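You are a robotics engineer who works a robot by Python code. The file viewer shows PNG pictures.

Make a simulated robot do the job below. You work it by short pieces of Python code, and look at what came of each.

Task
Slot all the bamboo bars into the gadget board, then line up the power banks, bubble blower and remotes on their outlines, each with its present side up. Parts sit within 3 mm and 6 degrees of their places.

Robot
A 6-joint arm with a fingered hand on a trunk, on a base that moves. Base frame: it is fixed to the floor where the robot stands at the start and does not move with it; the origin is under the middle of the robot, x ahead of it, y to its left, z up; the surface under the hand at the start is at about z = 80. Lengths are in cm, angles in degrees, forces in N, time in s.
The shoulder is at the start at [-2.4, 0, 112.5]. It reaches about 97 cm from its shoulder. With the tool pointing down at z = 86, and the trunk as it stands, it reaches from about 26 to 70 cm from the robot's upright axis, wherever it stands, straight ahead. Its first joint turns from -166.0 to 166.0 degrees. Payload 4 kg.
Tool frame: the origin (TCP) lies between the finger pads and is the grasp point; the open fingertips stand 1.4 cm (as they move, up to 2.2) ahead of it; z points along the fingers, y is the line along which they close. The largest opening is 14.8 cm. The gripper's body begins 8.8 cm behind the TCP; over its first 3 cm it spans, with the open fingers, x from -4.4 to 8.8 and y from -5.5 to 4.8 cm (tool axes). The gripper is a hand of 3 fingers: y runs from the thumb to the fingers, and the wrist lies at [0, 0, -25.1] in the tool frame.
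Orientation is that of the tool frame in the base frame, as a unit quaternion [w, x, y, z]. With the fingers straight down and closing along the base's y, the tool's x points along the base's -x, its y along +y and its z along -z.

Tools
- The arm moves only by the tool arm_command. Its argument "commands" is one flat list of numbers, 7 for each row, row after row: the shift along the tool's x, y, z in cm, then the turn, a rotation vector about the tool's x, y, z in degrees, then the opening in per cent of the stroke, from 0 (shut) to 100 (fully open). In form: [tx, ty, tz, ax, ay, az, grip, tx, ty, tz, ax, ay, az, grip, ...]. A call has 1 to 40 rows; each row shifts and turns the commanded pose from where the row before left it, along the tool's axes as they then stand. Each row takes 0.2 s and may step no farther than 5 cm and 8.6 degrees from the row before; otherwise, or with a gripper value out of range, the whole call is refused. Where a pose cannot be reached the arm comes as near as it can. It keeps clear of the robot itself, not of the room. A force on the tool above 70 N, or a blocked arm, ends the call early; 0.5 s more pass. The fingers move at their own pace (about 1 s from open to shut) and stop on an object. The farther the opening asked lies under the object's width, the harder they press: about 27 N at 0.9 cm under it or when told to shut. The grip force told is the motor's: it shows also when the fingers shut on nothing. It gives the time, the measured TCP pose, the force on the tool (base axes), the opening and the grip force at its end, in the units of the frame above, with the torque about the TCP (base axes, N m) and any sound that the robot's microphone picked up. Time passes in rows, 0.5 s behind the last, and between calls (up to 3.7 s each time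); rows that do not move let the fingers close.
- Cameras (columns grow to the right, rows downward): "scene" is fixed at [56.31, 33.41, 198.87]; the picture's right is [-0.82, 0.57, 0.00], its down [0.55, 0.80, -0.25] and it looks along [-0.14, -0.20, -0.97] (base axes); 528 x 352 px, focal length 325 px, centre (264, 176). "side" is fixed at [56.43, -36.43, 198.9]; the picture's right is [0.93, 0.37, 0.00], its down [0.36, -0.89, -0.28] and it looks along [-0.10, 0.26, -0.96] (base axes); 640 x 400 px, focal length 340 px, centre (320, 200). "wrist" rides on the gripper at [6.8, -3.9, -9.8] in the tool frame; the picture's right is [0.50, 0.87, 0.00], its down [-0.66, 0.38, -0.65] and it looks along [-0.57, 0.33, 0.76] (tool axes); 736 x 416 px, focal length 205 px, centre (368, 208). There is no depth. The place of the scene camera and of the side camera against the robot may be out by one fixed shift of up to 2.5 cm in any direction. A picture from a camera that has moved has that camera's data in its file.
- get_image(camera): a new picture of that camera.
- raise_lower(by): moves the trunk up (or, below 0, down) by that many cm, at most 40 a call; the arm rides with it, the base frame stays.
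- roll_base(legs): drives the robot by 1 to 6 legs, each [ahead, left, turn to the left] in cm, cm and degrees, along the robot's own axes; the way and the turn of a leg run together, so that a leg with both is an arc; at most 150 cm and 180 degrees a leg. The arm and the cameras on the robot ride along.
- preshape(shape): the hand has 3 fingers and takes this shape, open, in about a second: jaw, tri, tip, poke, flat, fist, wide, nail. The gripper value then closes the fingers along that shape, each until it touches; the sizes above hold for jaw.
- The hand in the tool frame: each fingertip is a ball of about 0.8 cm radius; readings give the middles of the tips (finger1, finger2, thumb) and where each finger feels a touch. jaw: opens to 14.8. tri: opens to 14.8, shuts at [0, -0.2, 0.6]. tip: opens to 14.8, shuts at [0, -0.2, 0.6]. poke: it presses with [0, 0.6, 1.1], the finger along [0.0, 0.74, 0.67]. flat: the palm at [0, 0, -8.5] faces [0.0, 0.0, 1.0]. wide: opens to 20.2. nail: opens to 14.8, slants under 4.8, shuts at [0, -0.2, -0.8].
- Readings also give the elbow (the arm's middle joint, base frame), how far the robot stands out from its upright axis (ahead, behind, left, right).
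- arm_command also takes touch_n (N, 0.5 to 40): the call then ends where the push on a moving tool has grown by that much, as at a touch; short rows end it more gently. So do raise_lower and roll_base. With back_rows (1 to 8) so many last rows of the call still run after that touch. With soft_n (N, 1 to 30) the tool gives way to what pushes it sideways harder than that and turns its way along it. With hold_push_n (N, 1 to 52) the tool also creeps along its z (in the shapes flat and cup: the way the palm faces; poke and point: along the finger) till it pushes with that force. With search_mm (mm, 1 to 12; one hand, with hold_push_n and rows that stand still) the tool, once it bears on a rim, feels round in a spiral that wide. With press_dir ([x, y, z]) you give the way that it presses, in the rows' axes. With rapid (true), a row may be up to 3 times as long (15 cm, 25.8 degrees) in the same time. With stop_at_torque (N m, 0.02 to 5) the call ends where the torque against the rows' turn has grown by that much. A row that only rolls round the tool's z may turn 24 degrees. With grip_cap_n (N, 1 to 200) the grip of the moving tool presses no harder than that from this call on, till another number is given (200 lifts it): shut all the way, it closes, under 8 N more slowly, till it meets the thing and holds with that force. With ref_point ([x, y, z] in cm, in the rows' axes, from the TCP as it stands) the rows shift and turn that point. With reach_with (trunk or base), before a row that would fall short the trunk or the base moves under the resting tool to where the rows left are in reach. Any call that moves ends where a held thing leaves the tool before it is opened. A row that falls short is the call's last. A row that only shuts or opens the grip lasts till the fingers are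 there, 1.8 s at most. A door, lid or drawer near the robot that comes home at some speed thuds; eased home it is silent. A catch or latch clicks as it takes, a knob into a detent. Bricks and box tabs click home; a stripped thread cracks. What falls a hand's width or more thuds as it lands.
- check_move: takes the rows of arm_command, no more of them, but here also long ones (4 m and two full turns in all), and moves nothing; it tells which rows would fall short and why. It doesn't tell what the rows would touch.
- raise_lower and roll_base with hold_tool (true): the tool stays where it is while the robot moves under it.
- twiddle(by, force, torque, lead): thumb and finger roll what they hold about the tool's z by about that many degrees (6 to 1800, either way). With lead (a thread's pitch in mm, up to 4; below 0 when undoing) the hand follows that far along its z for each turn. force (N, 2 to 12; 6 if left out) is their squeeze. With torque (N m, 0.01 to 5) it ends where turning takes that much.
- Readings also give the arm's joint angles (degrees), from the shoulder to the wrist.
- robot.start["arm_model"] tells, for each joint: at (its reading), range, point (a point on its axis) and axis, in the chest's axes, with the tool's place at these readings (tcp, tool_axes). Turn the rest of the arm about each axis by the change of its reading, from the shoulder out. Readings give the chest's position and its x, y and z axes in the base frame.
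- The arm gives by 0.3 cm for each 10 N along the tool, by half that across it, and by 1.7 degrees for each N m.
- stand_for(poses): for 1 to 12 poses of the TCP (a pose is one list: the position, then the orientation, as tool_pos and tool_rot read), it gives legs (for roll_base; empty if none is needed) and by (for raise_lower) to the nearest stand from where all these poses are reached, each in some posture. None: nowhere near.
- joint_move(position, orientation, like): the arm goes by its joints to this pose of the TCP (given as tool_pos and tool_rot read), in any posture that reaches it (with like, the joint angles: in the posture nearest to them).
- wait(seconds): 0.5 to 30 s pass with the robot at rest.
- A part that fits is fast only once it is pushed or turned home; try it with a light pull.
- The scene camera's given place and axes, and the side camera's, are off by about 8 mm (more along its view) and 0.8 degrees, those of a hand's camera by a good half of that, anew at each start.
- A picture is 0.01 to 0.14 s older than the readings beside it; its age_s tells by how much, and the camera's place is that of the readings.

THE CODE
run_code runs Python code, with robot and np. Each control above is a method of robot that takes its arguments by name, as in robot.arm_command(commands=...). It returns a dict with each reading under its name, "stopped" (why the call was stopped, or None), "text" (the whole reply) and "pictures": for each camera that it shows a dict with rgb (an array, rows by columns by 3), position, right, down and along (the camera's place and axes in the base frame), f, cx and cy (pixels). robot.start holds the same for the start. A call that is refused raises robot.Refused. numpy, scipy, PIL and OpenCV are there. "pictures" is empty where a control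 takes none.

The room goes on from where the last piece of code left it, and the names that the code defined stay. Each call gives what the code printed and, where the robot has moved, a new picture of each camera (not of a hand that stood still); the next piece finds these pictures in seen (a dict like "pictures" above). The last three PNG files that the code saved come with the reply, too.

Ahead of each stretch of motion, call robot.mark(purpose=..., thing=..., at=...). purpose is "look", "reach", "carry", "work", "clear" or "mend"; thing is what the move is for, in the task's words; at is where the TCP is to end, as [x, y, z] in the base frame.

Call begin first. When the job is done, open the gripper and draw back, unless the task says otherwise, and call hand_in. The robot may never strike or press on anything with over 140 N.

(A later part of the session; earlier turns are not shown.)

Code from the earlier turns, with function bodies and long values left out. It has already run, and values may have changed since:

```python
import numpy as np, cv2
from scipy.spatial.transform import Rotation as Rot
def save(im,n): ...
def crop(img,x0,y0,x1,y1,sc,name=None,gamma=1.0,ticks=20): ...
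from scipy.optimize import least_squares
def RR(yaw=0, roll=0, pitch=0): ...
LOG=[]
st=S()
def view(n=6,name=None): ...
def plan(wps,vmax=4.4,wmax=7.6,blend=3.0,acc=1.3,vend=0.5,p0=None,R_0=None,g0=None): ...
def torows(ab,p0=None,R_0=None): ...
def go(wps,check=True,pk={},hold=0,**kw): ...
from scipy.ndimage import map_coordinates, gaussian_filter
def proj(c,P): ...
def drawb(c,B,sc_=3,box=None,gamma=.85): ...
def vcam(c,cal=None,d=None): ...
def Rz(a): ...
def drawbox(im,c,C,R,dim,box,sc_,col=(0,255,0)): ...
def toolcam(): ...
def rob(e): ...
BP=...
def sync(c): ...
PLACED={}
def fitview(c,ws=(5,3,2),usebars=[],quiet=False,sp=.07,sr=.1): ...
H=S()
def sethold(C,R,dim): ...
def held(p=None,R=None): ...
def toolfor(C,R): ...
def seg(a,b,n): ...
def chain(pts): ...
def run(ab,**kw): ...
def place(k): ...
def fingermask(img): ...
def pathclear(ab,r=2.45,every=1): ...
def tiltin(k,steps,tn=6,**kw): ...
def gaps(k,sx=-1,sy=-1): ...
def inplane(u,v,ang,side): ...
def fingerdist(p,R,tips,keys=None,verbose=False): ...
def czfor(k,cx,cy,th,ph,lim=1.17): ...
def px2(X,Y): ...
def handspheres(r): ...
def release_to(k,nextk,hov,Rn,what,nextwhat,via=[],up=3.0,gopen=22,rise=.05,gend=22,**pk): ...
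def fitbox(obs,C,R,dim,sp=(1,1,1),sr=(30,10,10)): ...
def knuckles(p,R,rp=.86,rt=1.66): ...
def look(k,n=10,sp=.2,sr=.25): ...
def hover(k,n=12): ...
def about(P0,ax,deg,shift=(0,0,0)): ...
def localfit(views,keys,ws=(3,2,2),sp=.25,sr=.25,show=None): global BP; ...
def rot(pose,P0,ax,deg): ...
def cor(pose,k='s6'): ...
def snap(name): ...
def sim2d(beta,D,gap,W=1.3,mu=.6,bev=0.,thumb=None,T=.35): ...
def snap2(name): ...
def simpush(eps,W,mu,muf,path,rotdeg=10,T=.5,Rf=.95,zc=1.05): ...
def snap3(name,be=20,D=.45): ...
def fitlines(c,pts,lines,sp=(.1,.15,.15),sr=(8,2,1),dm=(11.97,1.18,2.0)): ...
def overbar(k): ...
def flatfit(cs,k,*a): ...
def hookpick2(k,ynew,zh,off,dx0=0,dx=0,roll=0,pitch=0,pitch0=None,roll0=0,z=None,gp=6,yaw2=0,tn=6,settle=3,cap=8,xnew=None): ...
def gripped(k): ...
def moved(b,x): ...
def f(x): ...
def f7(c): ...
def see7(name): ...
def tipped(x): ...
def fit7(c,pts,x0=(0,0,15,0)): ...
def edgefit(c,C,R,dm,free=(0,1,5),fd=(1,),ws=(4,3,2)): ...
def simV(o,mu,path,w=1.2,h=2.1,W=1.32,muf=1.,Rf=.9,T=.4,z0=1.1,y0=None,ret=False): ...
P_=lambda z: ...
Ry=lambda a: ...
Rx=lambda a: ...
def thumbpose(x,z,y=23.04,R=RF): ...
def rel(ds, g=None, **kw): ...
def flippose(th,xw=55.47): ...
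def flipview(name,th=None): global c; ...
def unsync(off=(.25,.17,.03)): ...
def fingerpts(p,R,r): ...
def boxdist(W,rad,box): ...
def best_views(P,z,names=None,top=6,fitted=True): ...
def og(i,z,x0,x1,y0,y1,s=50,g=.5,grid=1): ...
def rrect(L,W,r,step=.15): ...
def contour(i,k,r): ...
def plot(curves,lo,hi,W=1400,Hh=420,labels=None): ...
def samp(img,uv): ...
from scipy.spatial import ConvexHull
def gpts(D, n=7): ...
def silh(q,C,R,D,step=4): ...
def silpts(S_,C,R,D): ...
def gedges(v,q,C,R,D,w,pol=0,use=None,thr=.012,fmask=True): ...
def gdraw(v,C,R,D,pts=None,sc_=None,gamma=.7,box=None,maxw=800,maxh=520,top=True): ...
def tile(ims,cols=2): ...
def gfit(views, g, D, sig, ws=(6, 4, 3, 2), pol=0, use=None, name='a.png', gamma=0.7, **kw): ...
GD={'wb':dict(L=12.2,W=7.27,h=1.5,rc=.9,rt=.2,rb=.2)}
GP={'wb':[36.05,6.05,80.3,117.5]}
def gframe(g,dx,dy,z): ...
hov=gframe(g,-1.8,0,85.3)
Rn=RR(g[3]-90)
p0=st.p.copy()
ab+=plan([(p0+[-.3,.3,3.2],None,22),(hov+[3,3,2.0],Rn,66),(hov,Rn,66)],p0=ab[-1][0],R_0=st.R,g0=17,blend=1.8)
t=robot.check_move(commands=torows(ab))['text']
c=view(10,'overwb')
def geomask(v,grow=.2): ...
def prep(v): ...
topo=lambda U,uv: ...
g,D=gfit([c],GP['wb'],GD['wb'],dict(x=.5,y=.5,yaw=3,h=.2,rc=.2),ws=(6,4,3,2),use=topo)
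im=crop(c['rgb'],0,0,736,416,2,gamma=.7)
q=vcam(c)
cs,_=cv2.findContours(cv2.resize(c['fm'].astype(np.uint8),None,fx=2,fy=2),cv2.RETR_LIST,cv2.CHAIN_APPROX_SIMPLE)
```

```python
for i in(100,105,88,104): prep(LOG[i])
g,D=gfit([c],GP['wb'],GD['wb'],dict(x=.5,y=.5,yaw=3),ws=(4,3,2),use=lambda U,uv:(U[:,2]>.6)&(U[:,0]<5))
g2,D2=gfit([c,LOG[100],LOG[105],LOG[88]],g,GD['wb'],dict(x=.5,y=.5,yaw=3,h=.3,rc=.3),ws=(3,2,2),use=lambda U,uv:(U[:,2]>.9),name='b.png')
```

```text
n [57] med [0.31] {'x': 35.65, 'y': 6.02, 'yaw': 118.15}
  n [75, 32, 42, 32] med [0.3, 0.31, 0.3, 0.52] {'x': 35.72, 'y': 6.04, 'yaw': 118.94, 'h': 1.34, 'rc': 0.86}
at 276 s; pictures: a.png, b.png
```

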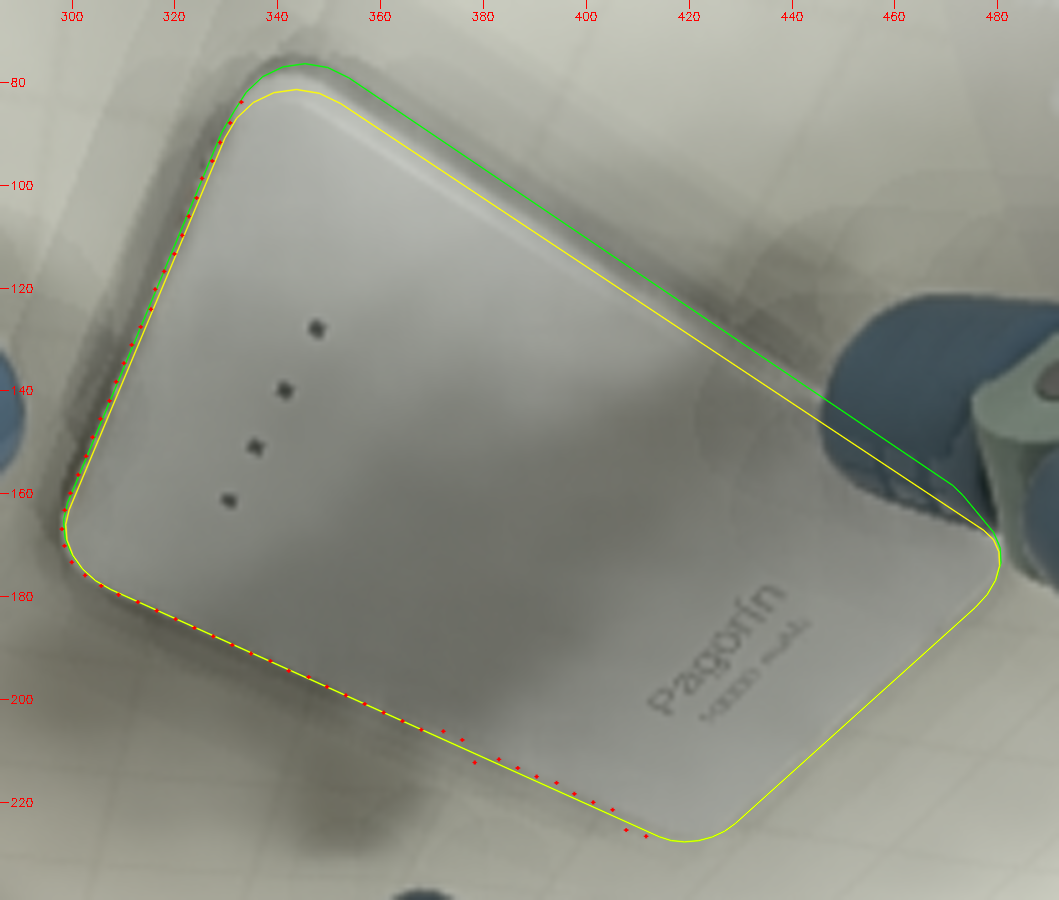

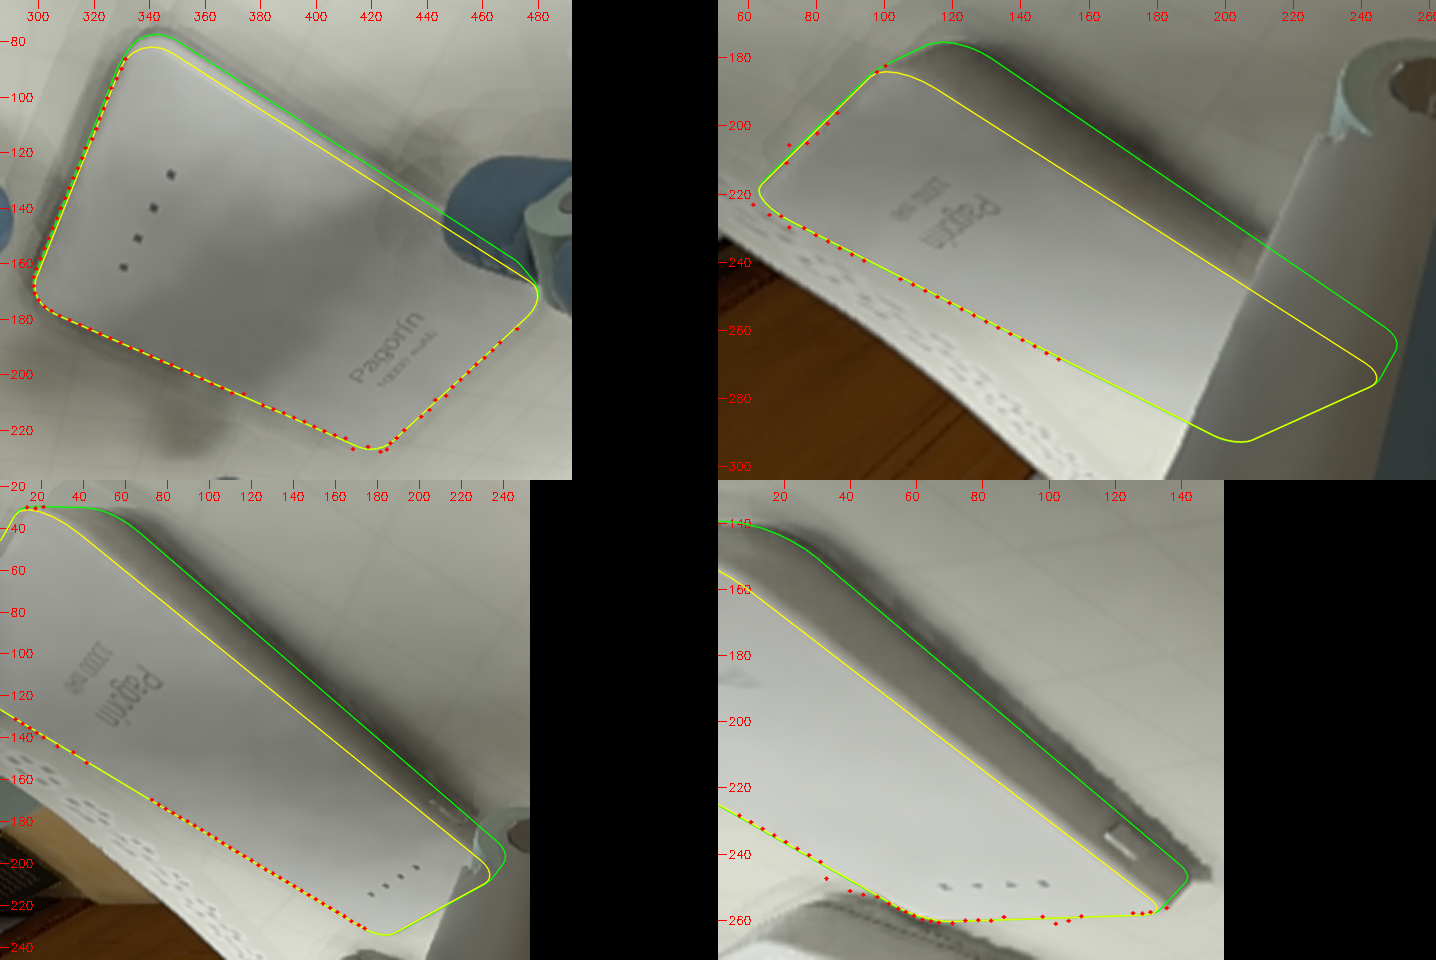

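```python
GP['wb']=[35.7,6.04,80.33,118.5];GD['wb'].update(h=1.38,rc=.9)
g=GP['wb'];R1=RR(g[3]-90)
ab=plan([(gframe(g,-1.8,0,84.0),R1,66),(gframe(g,-1.8,0,82.6),R1,66)],vmax=1.2,vend=.3)
ab+=seg(ab[-1],(gframe(g,-1.8,0,81.6),R1,66),6)
r=run(ab,touch_n=2.5)
c=view(10,'atwb');c['d']=np.array([-.22,-.18,0,0,0,0]);sync(c);prep(c)
print([(st.p+st.R@t).round(2).tolist() for t in c['tips']])
g,D=gfit([c],GP['wb'],GD['wb'],dict(x=.5,y=.5,yaw=3,z=.2),ws=(4,3,2),use=lambda U,uv:(U[:,2]>.6))
```

```text
t 279.1 stop stopped in row 9: the force on the tool changed by as much as was asked; the commanded pose now lies on the row's line, as far along as the tool got | p [36.77, 4.48, 81.79] rv [-0.1  0.  28.7] F [1.2, 0.8, 1.0] M [0.02, -0.01, -0.03] gap 9.77 gf 0.1
    {'fingertips': [[4.87, 2.81, 0.68], [-4.94, 2.91, 0.62], [-0.01, -5.6, 0.6]], 'joint angles': [9.4, 28.5, 0.0, 136.0, 9.2, 8.1, -137.2], "joints allow a turn about the tool's z of": [310.0, -40.0], 'robot x, y, heading': [6.33, 9.77, 0.0], 'chest position': [0.61, 10.11, 112.92], 'stopped in row 9': "the force on the tool changed by as much as was asked; the commanded pose now lies on the row's line, as far along as the tool got"}
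    rows 9 err [0.21 0.02 0.19]
   pose [36.63  4.33 81.85] [-0.08 -0.07 28.86]
[[31.0, 4.44, 81.16], [39.55, 9.27, 81.23], [39.34, -0.57, 81.26]]
  n [76] med [0.26] {'x': 35.97, 'y': 6.01, 'yaw': 118.27, 'z': 80.17}
at 279 s; pictures: scene, wrist, side, a.png
```

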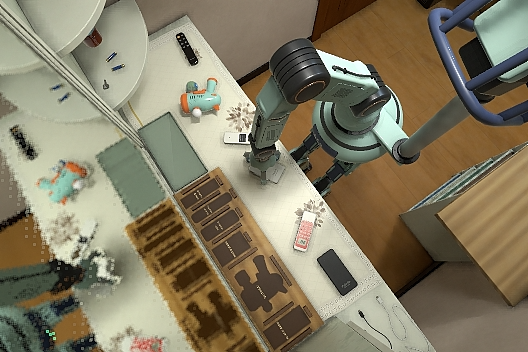

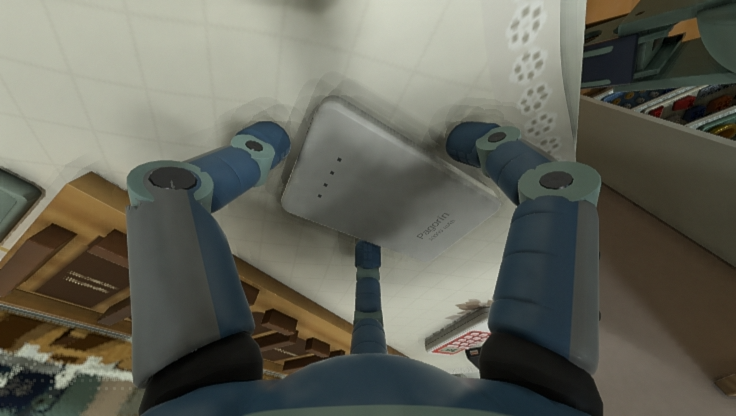

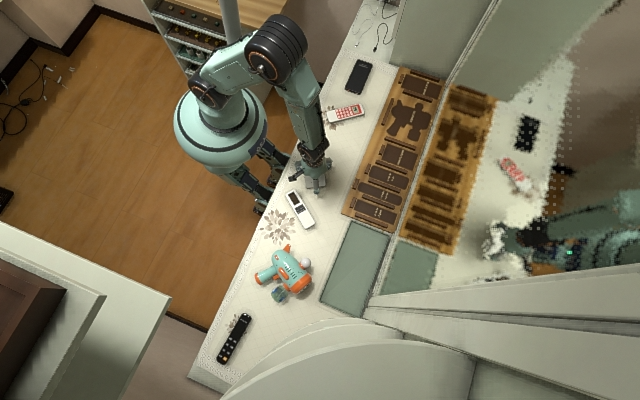

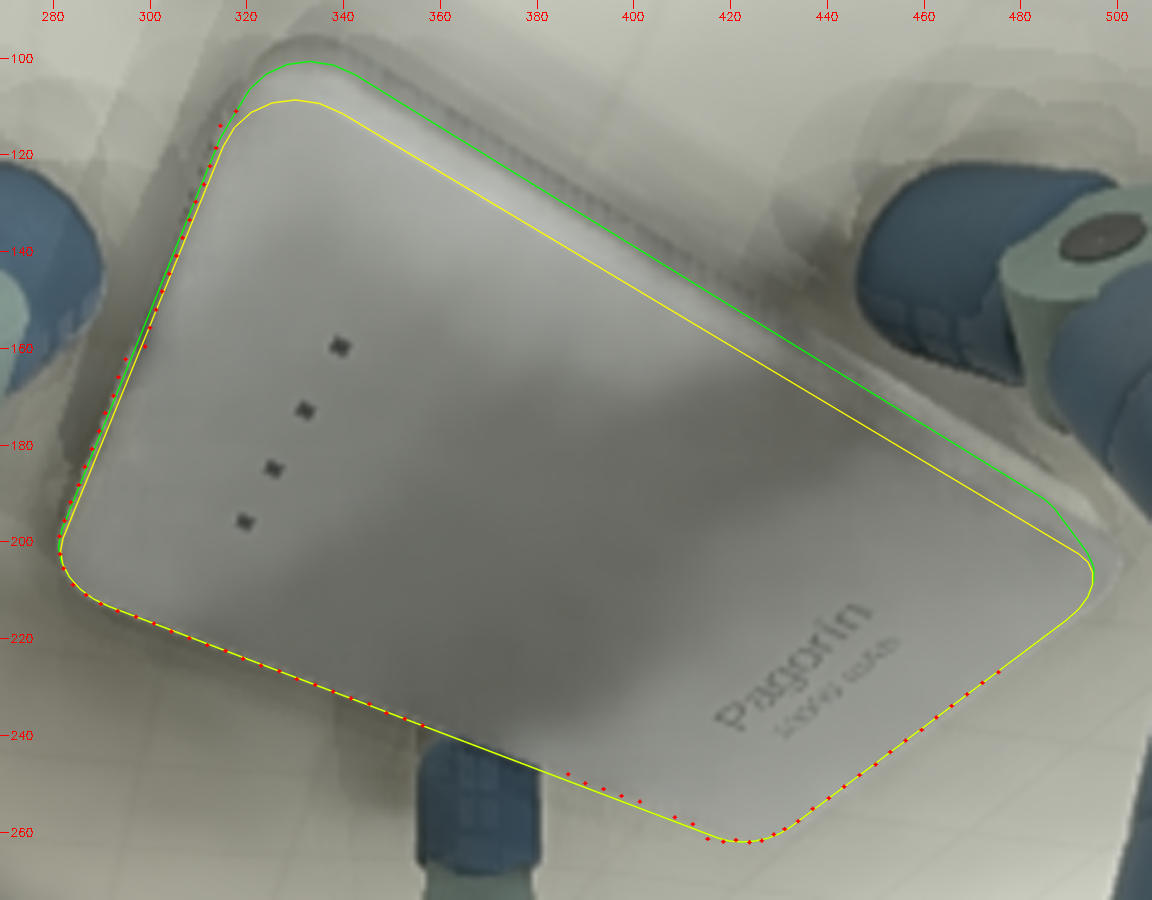

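```python
ab=chain([(st.p+[.08,.06,.25],None,66,1),(None,None,46,1),(None,None,46,3)])
r=run(ab,grip_cap_n=14)
c=view(10,'gripwb');c['d']=np.array([-.22,-.18,0,0,0,0]);sync(c);prep(c)
print([(st.p+st.R@t).round(2).tolist() for t in c['tips']])
g,D=gfit([c],[35.9,6.0,80.25,118.4],GD['wb'],dict(x=.5,y=.5,yaw=3,z=.1),ws=(4,3,2),use=lambda U,uv:(U[:,2]>.6))
```

```text
t 280.1 stop None | p [36.95, 4.49, 82.15] rv [-0.1  0.  28.7] F [0.6, -0.6, -1.2] M [0.01, 0.01, 0.0] gap 7.87 gf 14.1
    {'mean force': [-0.17, -0.31, -0.33], 'fingertips': [[4.25, 2.34, 0.59], [-4.25, 2.31, 0.62], [0.05, -4.63, 0.55]], 'touch': [[3.7, 2.31, 0.54], [-3.58, 2.3, 0.54], [0.05, -4.22, 0.59]], 'joint angles': [9.2, 28.1, 0.0, 136.0, 8.5, 8.4, -136.4], "joints allow a turn about the tool's z of": [310.0, -40.0], 'robot x, y, heading': [6.33, 9.77, 0.0], 'chest position': [0.62, 10.09, 112.92]}
    rows 5 err [0.24 0.1  0.05]
   pose [36.75  4.41 82.08] [-0.05 -0.1  28.82]
[[31.9, 4.41, 81.48], [39.36, 8.48, 81.46], [38.94, 0.33, 81.54]]
  n [58] med [0.25] {'x': 35.92, 'y': 6.19, 'yaw': 118.75, 'z': 80.17}
at 280 s; pictures: scene, wrist, side, a.png
```

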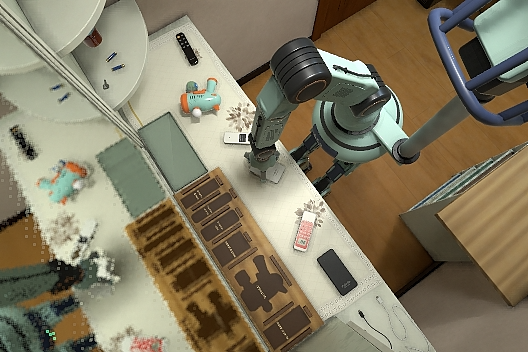

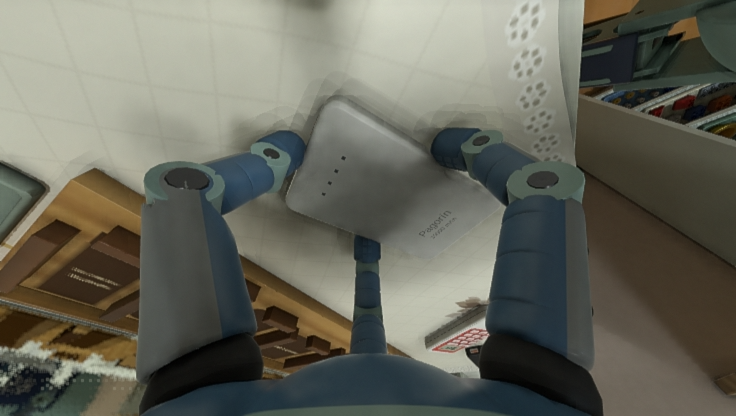

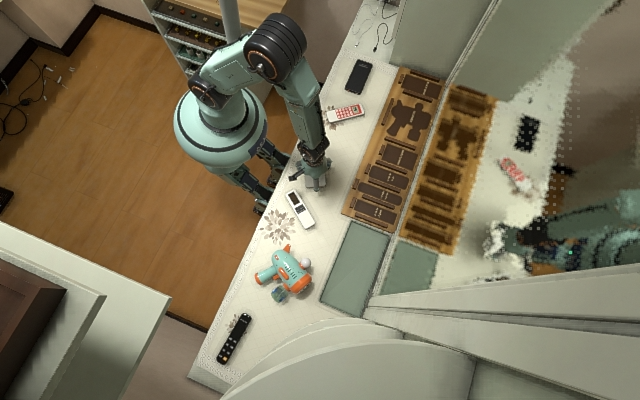

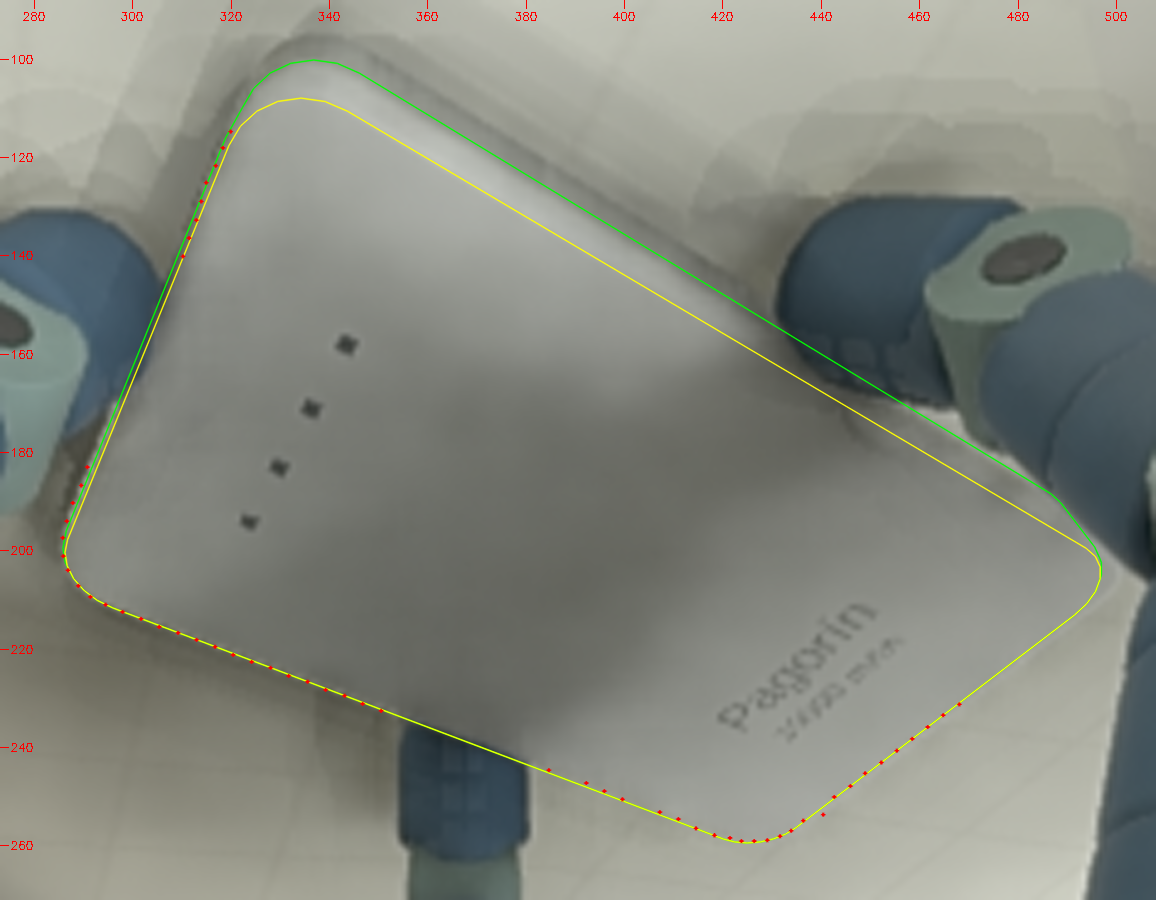

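```python
robot.mark(purpose='carry',thing='white power bank',at=[61.35,23.15,84.5])
sethold(np.array([35.86,6.1,80.25]),Rz(118.7),(12.2,7.27,1.38));print(H.t)
r=rel([(0,0,.25),(0,0,.7),(0,0,1.3),(0,0,1.3),(0,0,1.3)])
c=view(10,'liftwb');c['d']=np.array([-.22,-.18,0,0,0,0]);sync(c);prep(c)
save(gdraw(c,*held()[:2],GD['wb'],maxw=1300,maxh=900),'a.png')
```

```text
[-0.03449115  1.91473066  1.82749563]
t 281.2 stop None | p [36.95, 4.54, 83.47] rv [-0.1 -0.1 28.7] F [0.4, -0.4, -2.2] M [0.0, -0.05, -0.01] gap 7.76 gf 14.2
    {'mean force': [0.25, 0.07, -1.61], 'fingertips': [[4.25, 2.34, 0.59], [-4.25, 2.31, 0.62], [0.02, -4.6, 0.62]], 'touch': [[3.66, 2.33, 0.61], [-3.64, 2.34, 0.58], [-0.04, -4.04, 0.52]], 'joint angles': [9.3, 25.7, 0.0, 136.4, 6.7, 10.3, -134.6], "joints allow a turn about the tool's z of": [310.0, -40.0], 'robot x, y, heading': [6.33, 9.77, 0.0], 'chest position': [0.62, 10.1, 112.92]}
    rows 5 err [0.2  0.13 0.09]
   pose [36.72  4.42 83.41] [-0.14 -0.1  28.83]
at 281 s; pictures: scene, wrist, side, a.png
```

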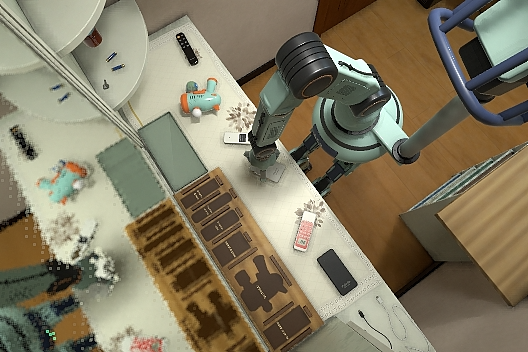

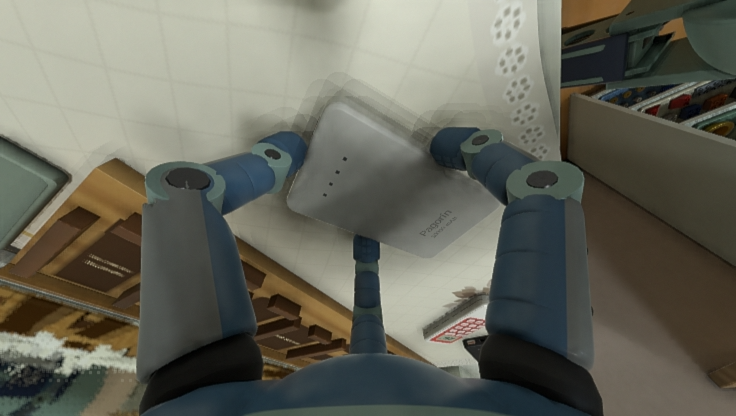

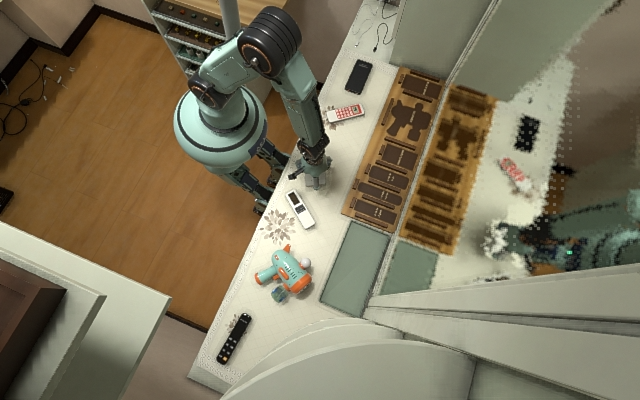

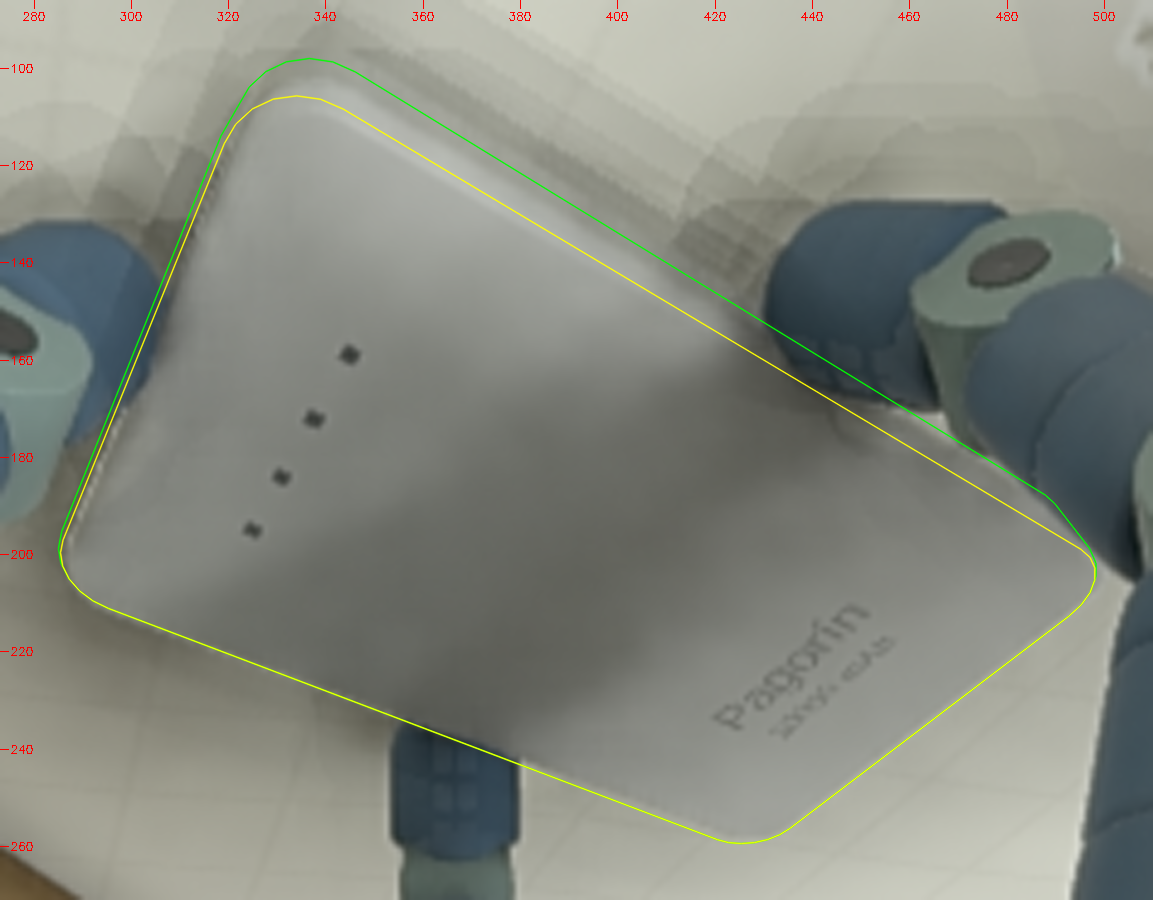

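```python
TG={k:np.array([(BP[k+'x']+BP['xb'])/2,(BP[k+'0']+BP[k+'1'])/2,BP['z']]) for k in('wr','kr','rr','wb','kb')};print(TG)
def gcarry(k,zb=83.55,zt=84.6,via=[],back=.15,yaw=0,**pk):
    pt,Rt=toolfor(np.r_[TG[k][:2]-[back,0],zb],Rz(yaw));zz=pt[2]+zt-zb
    wps=[([st.p[0],st.p[1],max(st.p[2]+.5,zz-1)],None,None)]+via+[([pt[0]-3,pt[1],zz],Rt,None),(pt,Rt,None)]
    pk=dict(dict(blend=2.5,vmax=3.8,wmax=6.5,acc=.9),**pk)
    w=pathclear(plan(wps,**pk));print('   path',w);assert all(v[0]>0 for v in w.values())
    return go(wps,pk=pk,hold=1)
def gview(name,n=10,ws=(10,7,4,3,2)):
    c=view(n,name);C,R,dim=held();c['held']=[(C+R@[0,0,dim[2]/2],R,np.array(dim)+[.5,.6,.3])]+list(GPL.values());fitview(c,ws=ws,sp=.25,sr=.25);sync(c);prep(c);return c
GPL={}
r=gcarry('wb')
c=gview('hovwb')
C,R_,_=held();print(C-TG['wb'],Rot.from_matrix(R_).as_rotvec(degrees=True))
save(gdraw(c,C,R_,GD['wb'],maxw=1300,maxh=900),'a.png');save(drawb(vcam(c),BP,2,None,.5),'b.png')
```

```text
{'wr': array([61.81374239, -0.20583835, 81.65179912]), 'kr': array([61.0628061 ,  6.75038331, 81.65179912]), 'rr': array([62.0369754 , 13.9703853 , 81.65179912]), 'wb': array([63.19512727, 23.16565956, 81.65179912]), 'kb': array([61.68341327, 55.42561759, 81.65179912])}
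   path {'mirror': (4.3, 'wrist', 23)}
t 286.8 stop None | p [61.3, 23.28, 85.33] rv [ -0.3   0.1 -90.2] F [0.8, 0.5, -1.8] M [0.02, 0.05, 0.02] gap 7.68 gf 13.7
    {'fingertips': [[4.2, 2.44, 0.57], [-4.12, 2.51, 0.63], [0.01, -4.38, 0.64]], 'touch': [[3.67, 2.53, 0.57], [-3.62, 2.42, 0.56], [0.04, -3.94, 0.55]], 'joint angles': [-13.1, 45.4, 0.0, 82.1, -2.4, 45.3, 14.9], "joints allow a turn about the tool's z of": [150.0, -180.0], 'robot x, y, heading': [6.33, 9.77, 0.0], 'chest position': [0.62, 10.1, 112.92]}
    rows 25 err [ 0.17  0.08 -0.05] [-0.    0.17 -0.36]
   view n 64 med 0.06 d [-0.16 -0.26  0.1  -0.08  0.01  0.03]
   pose [61.13 23.12 85.39] [ -0.33   0.13 -90.14]
[-0.15542934 -0.0917938   1.90119707] [-0.04967076  0.21733373 -0.25299333]
at 287 s; pictures: scene, wrist, side, a.png, b.png
```

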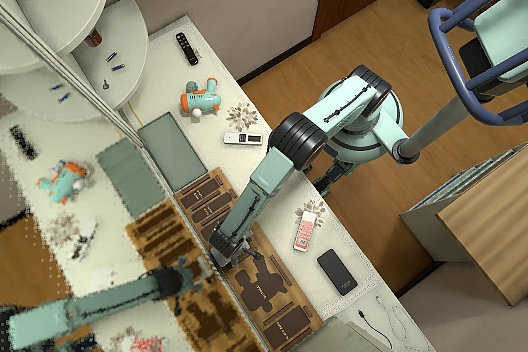

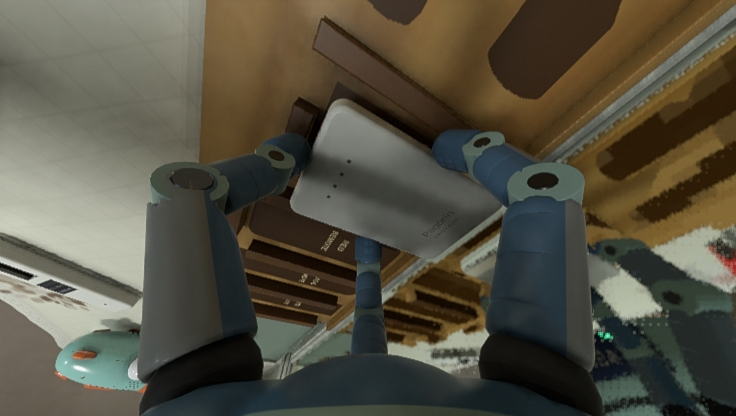

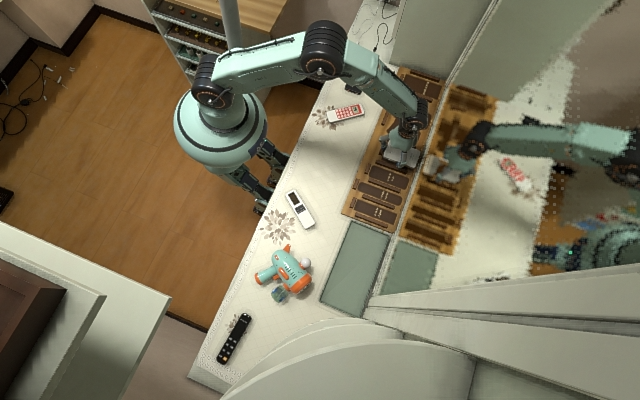

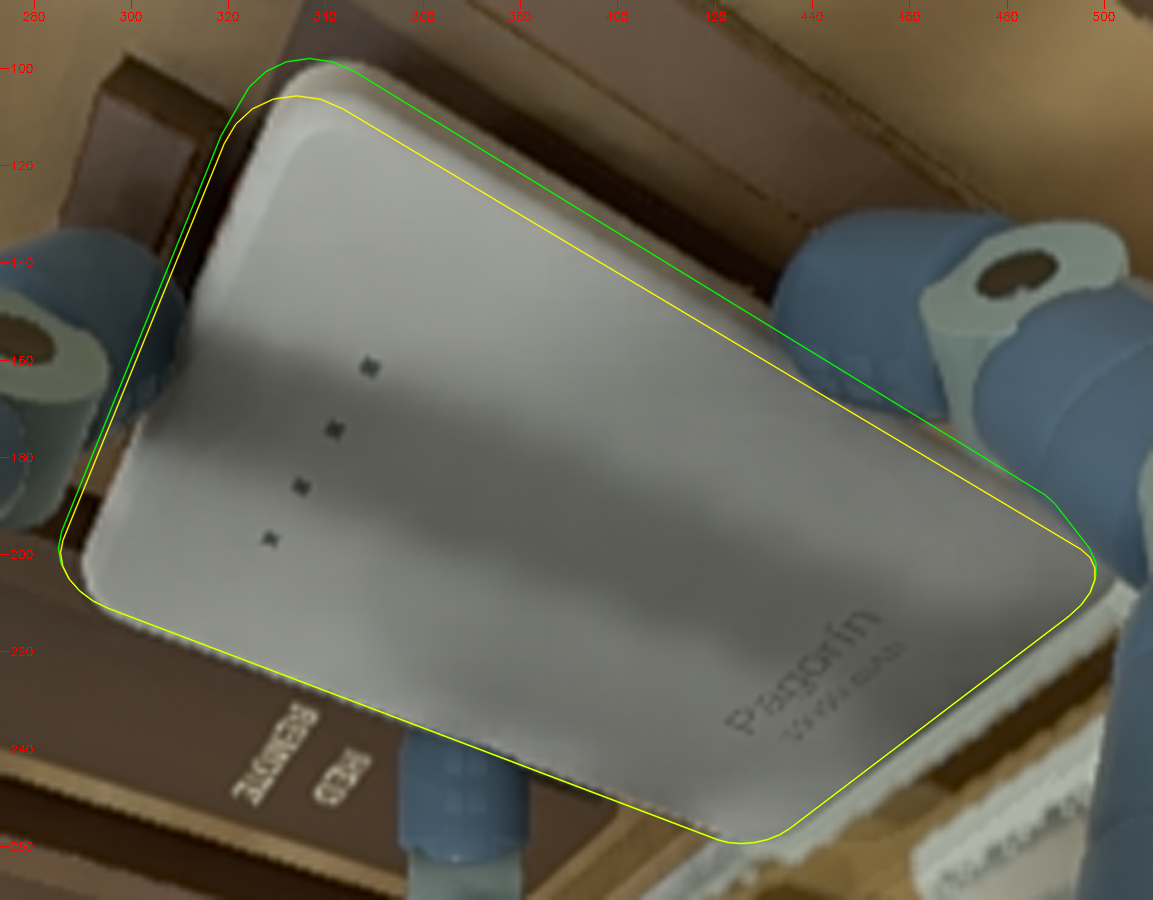

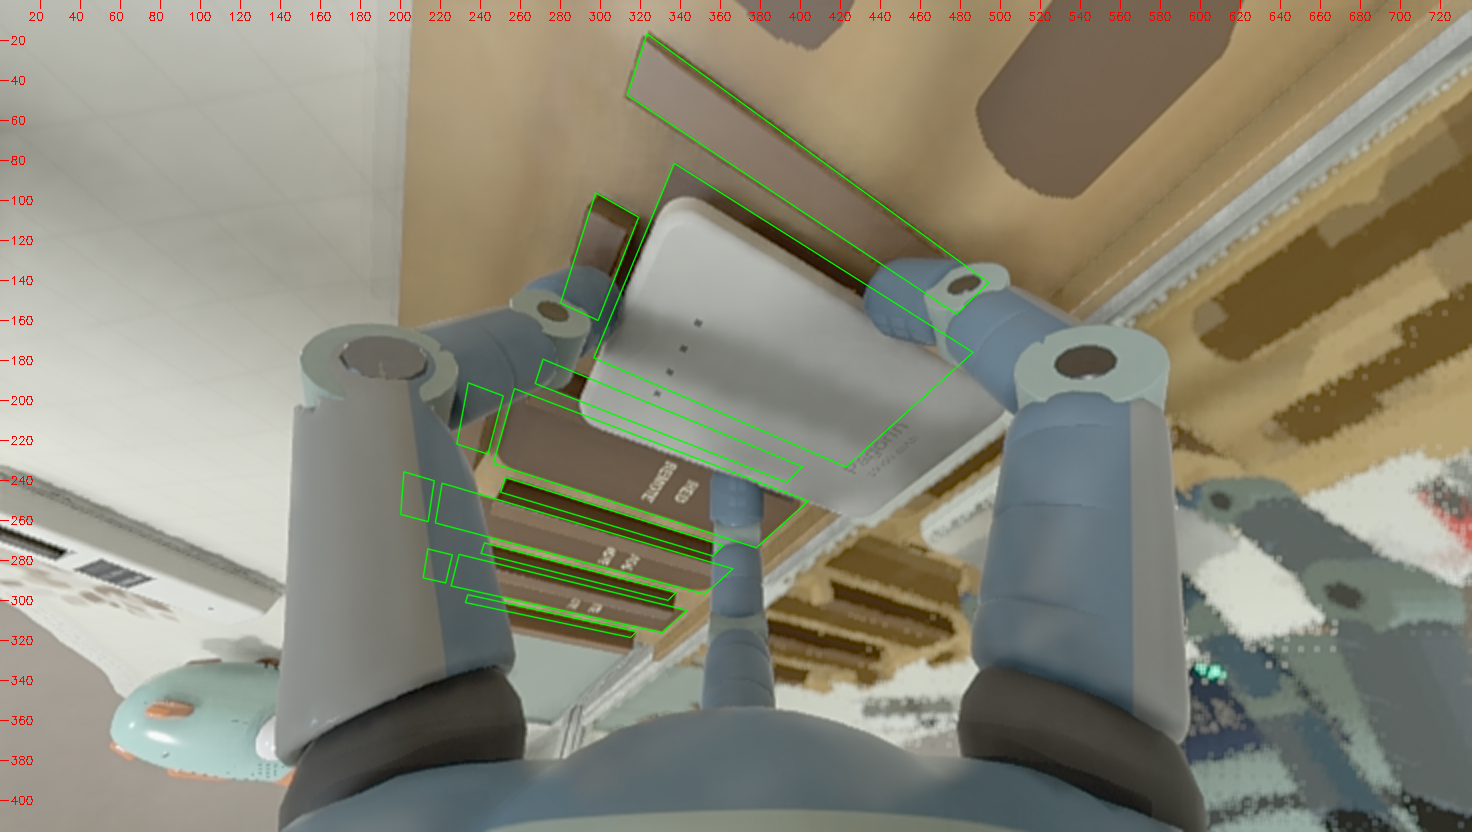

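```python
import inspect
print(st.r['text'])
print(H.t,H.R,H.dim,held())
```

```text
time_s: 286.8
tool_pos: [61.3, 23.28, 85.33]
tool_rot: [-0.001, 0.709, 0.706, -0.002]
contact_force: [0.8, 0.5, -1.8]
moment: [0.02, 0.05, 0.02]
finger_gap: 7.68
finger_force: 13.7
shape: jaw
fingertips: [[4.2, 2.44, 0.57], [-4.12, 2.51, 0.63], [0.01, -4.38, 0.64]]
touch: [[3.67, 2.53, 0.57], [-3.62, 2.42, 0.56], [0.04, -3.94, 0.55]]
joint angles: [-13.1, 45.4, 0.0, 82.1, -2.4, 45.3, 14.9]
elbow: [35.18, 16.88, 132.12]
joints allow a turn about the tool's z of: [150.0, -180.0]
trunk travel left (down, up): [-27.5, 4.2]
robot x, y, heading: [6.33, 9.77, 0.0]
stands out: [60.8, 27.8, 35.1, 26.0]
chest position: [0.62, 10.1, 112.92]
chest axes: [[0.9912, 0.0, -0.1324], [0.0, 1.0, 0.0], [0.1324, 0.0, 0.9912]]
[-0.03449115  1.91473066  1.82749563] [[-0.00203669  0.99999696 -0.00139028]
 [ 0.99999708  0.00203487 -0.00130503]
 [-0.0013022  -0.00139293 -0.99999818]] [12.2   7.27  1.38] (array([63.03969793, 23.07386576, 83.55299619]), array([[ 9.99983057e-01,  4.41389699e-03,  3.79508115e-03],
       [-4.41718537e-03,  9.99989876e-01,  8.58538711e-04],
       [-3.79125323e-03, -8.75287742e-04,  9.99992430e-01]]), array([12.2 ,  7.27,  1.38]))
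at 287 s; pictures: none, as the robot has not moved
```

```python
c=gview('hovwb2')
C,R,dim=held()
g,D=gfit([c],[C[0]+.3,C[1],C[2],0],GD['wb'],dict(x=.4,y=.3,yaw=2,z=.05),ws=(6,4,3),name='a.png')
print(g,C)
save(crop(c['rgb'],0,0,736,416,2,gamma=.7),'b.png')
```

```text
   view n 67 med 0.05 d [-0.09 -0.23  0.04 -0.07 -0.07  0.04]
   pose [61.12 23.07 85.36] [-3.100e-01  8.000e-02 -9.007e+01]
  n [86] med [0.26] {'x': 63.35, 'y': 23.31, 'yaw': 0.41, 'z': 83.86}
[np.float64(63.35401138551974), np.float64(23.314838920414644), np.float64(83.86392918563648), np.float64(0.41001732772959343)] [63.02570259 23.03208745 83.52458648]
at 287 s; pictures: a.png, b.png
```

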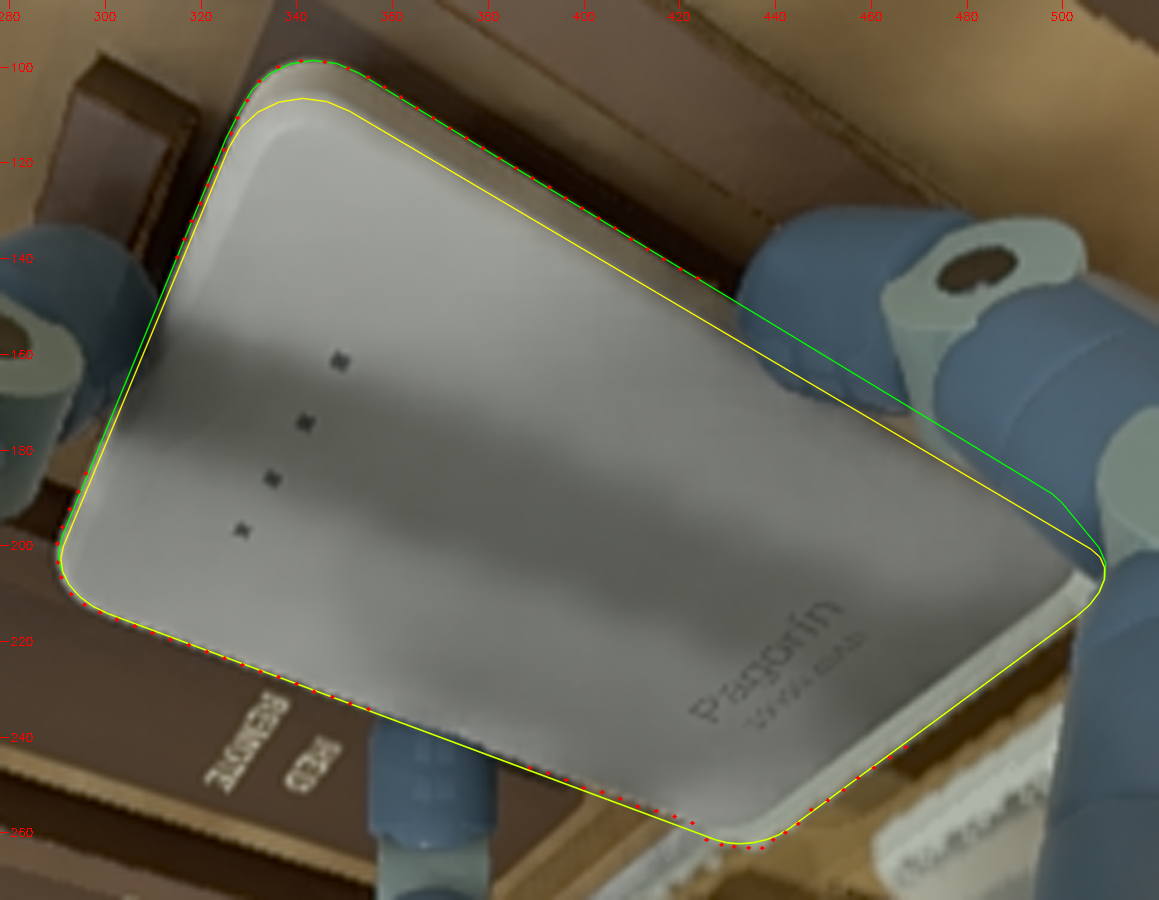

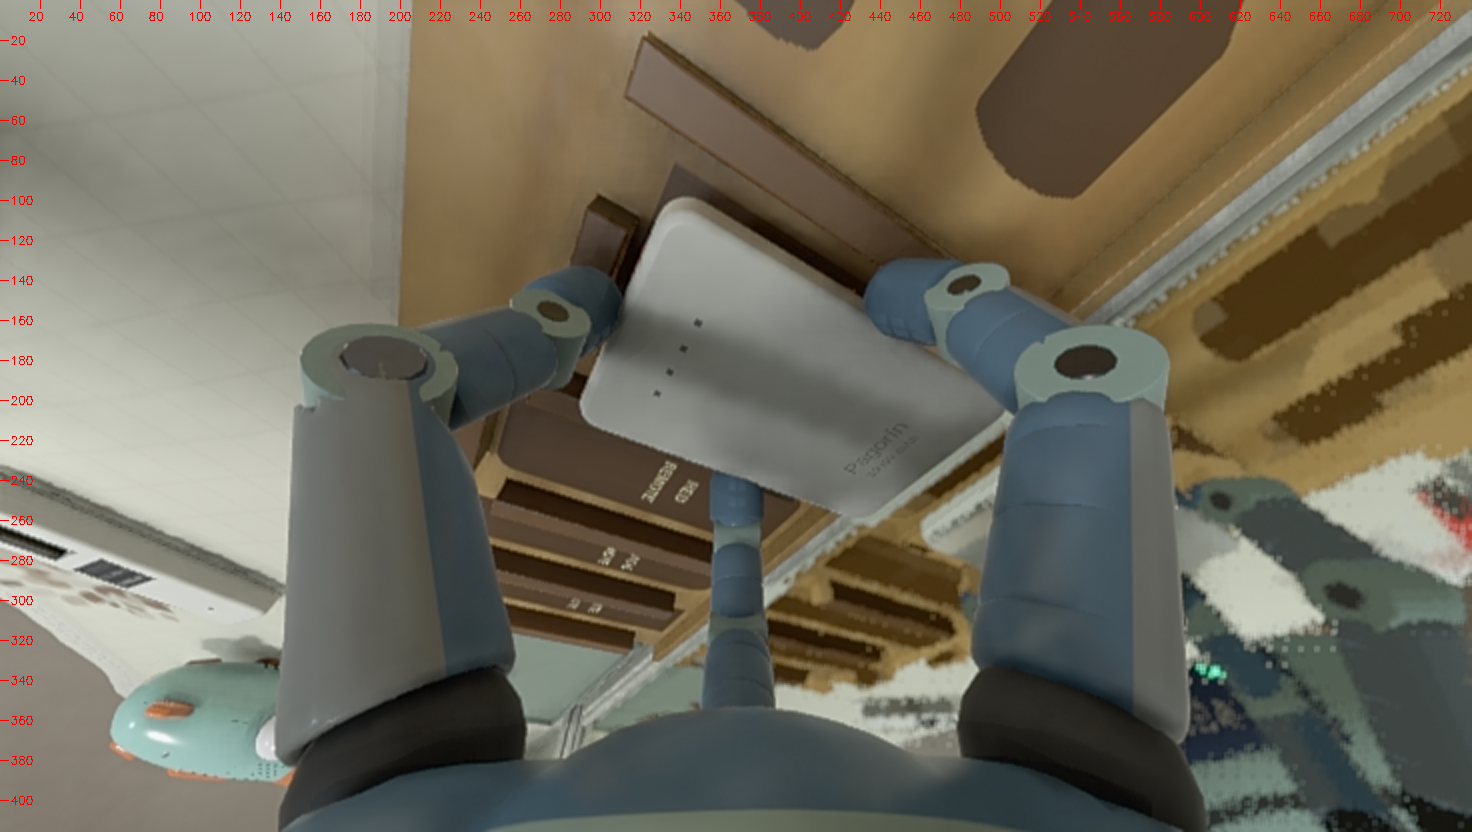

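```python
for z in (83.52,83.68,83.86):
    g,D=gfit([c],[63.4,23.15,z,0],GD['wb'],dict(x=.4,y=.3,yaw=2,L=.5,W=.4,h=.2,rc=.2),ws=(6,4,3),name='a.png')
    Cc=np.array(g[:3]);t=st.R.T@(Cc-st.p);print(z,t.round(2),'near end tool y',(t[1]-D['L']/2).round(2),'sides',(t[0]+D['W']/2).round(2),(t[0]-D['W']/2).round(2))
print([ (i,v['name']) for i,v in enumerate(LOG)][-12:])
print(st.r['touch'])
```

```text
n [89] med [0.26] {'x': 63.53, 'y': 23.16, 'yaw': 0.49, 'L': 12.54, 'W': 7.44, 'h': 1.49, 'rc': 0.84}
83.52 [0.09 2.42 1.83] near end tool y -3.85 sides 3.81 -3.63
  n [89] med [0.26] {'x': 63.47, 'y': 23.23, 'yaw': 0.53, 'L': 12.41, 'W': 7.37, 'h': 1.43, 'rc': 0.82}
83.68 [0.16 2.35 1.67] near end tool y -3.85 sides 3.85 -3.52
  n [89] med [0.25] {'x': 63.4, 'y': 23.3, 'yaw': 0.53, 'L': 12.28, 'W': 7.31, 'h': 1.35, 'rc': 0.82}
83.86 [0.23 2.29 1.49] near end tool y -3.85 sides 3.89 -3.42
[(111, 'int4'), (112, 'overS3'), (113, 'gripS3'), (114, 'overt3'), (115, 'int3'), (116, 'int3'), (117, 'overwb'), (118, 'atwb'), (119, 'gripwb'), (120, 'liftwb'), (121, 'hovwb'), (122, 'hovwb2')]
[[3.67, 2.53, 0.57], [-3.62, 2.42, 0.56], [0.04, -3.94, 0.55]]
at 287 s; pictures: a.png
```

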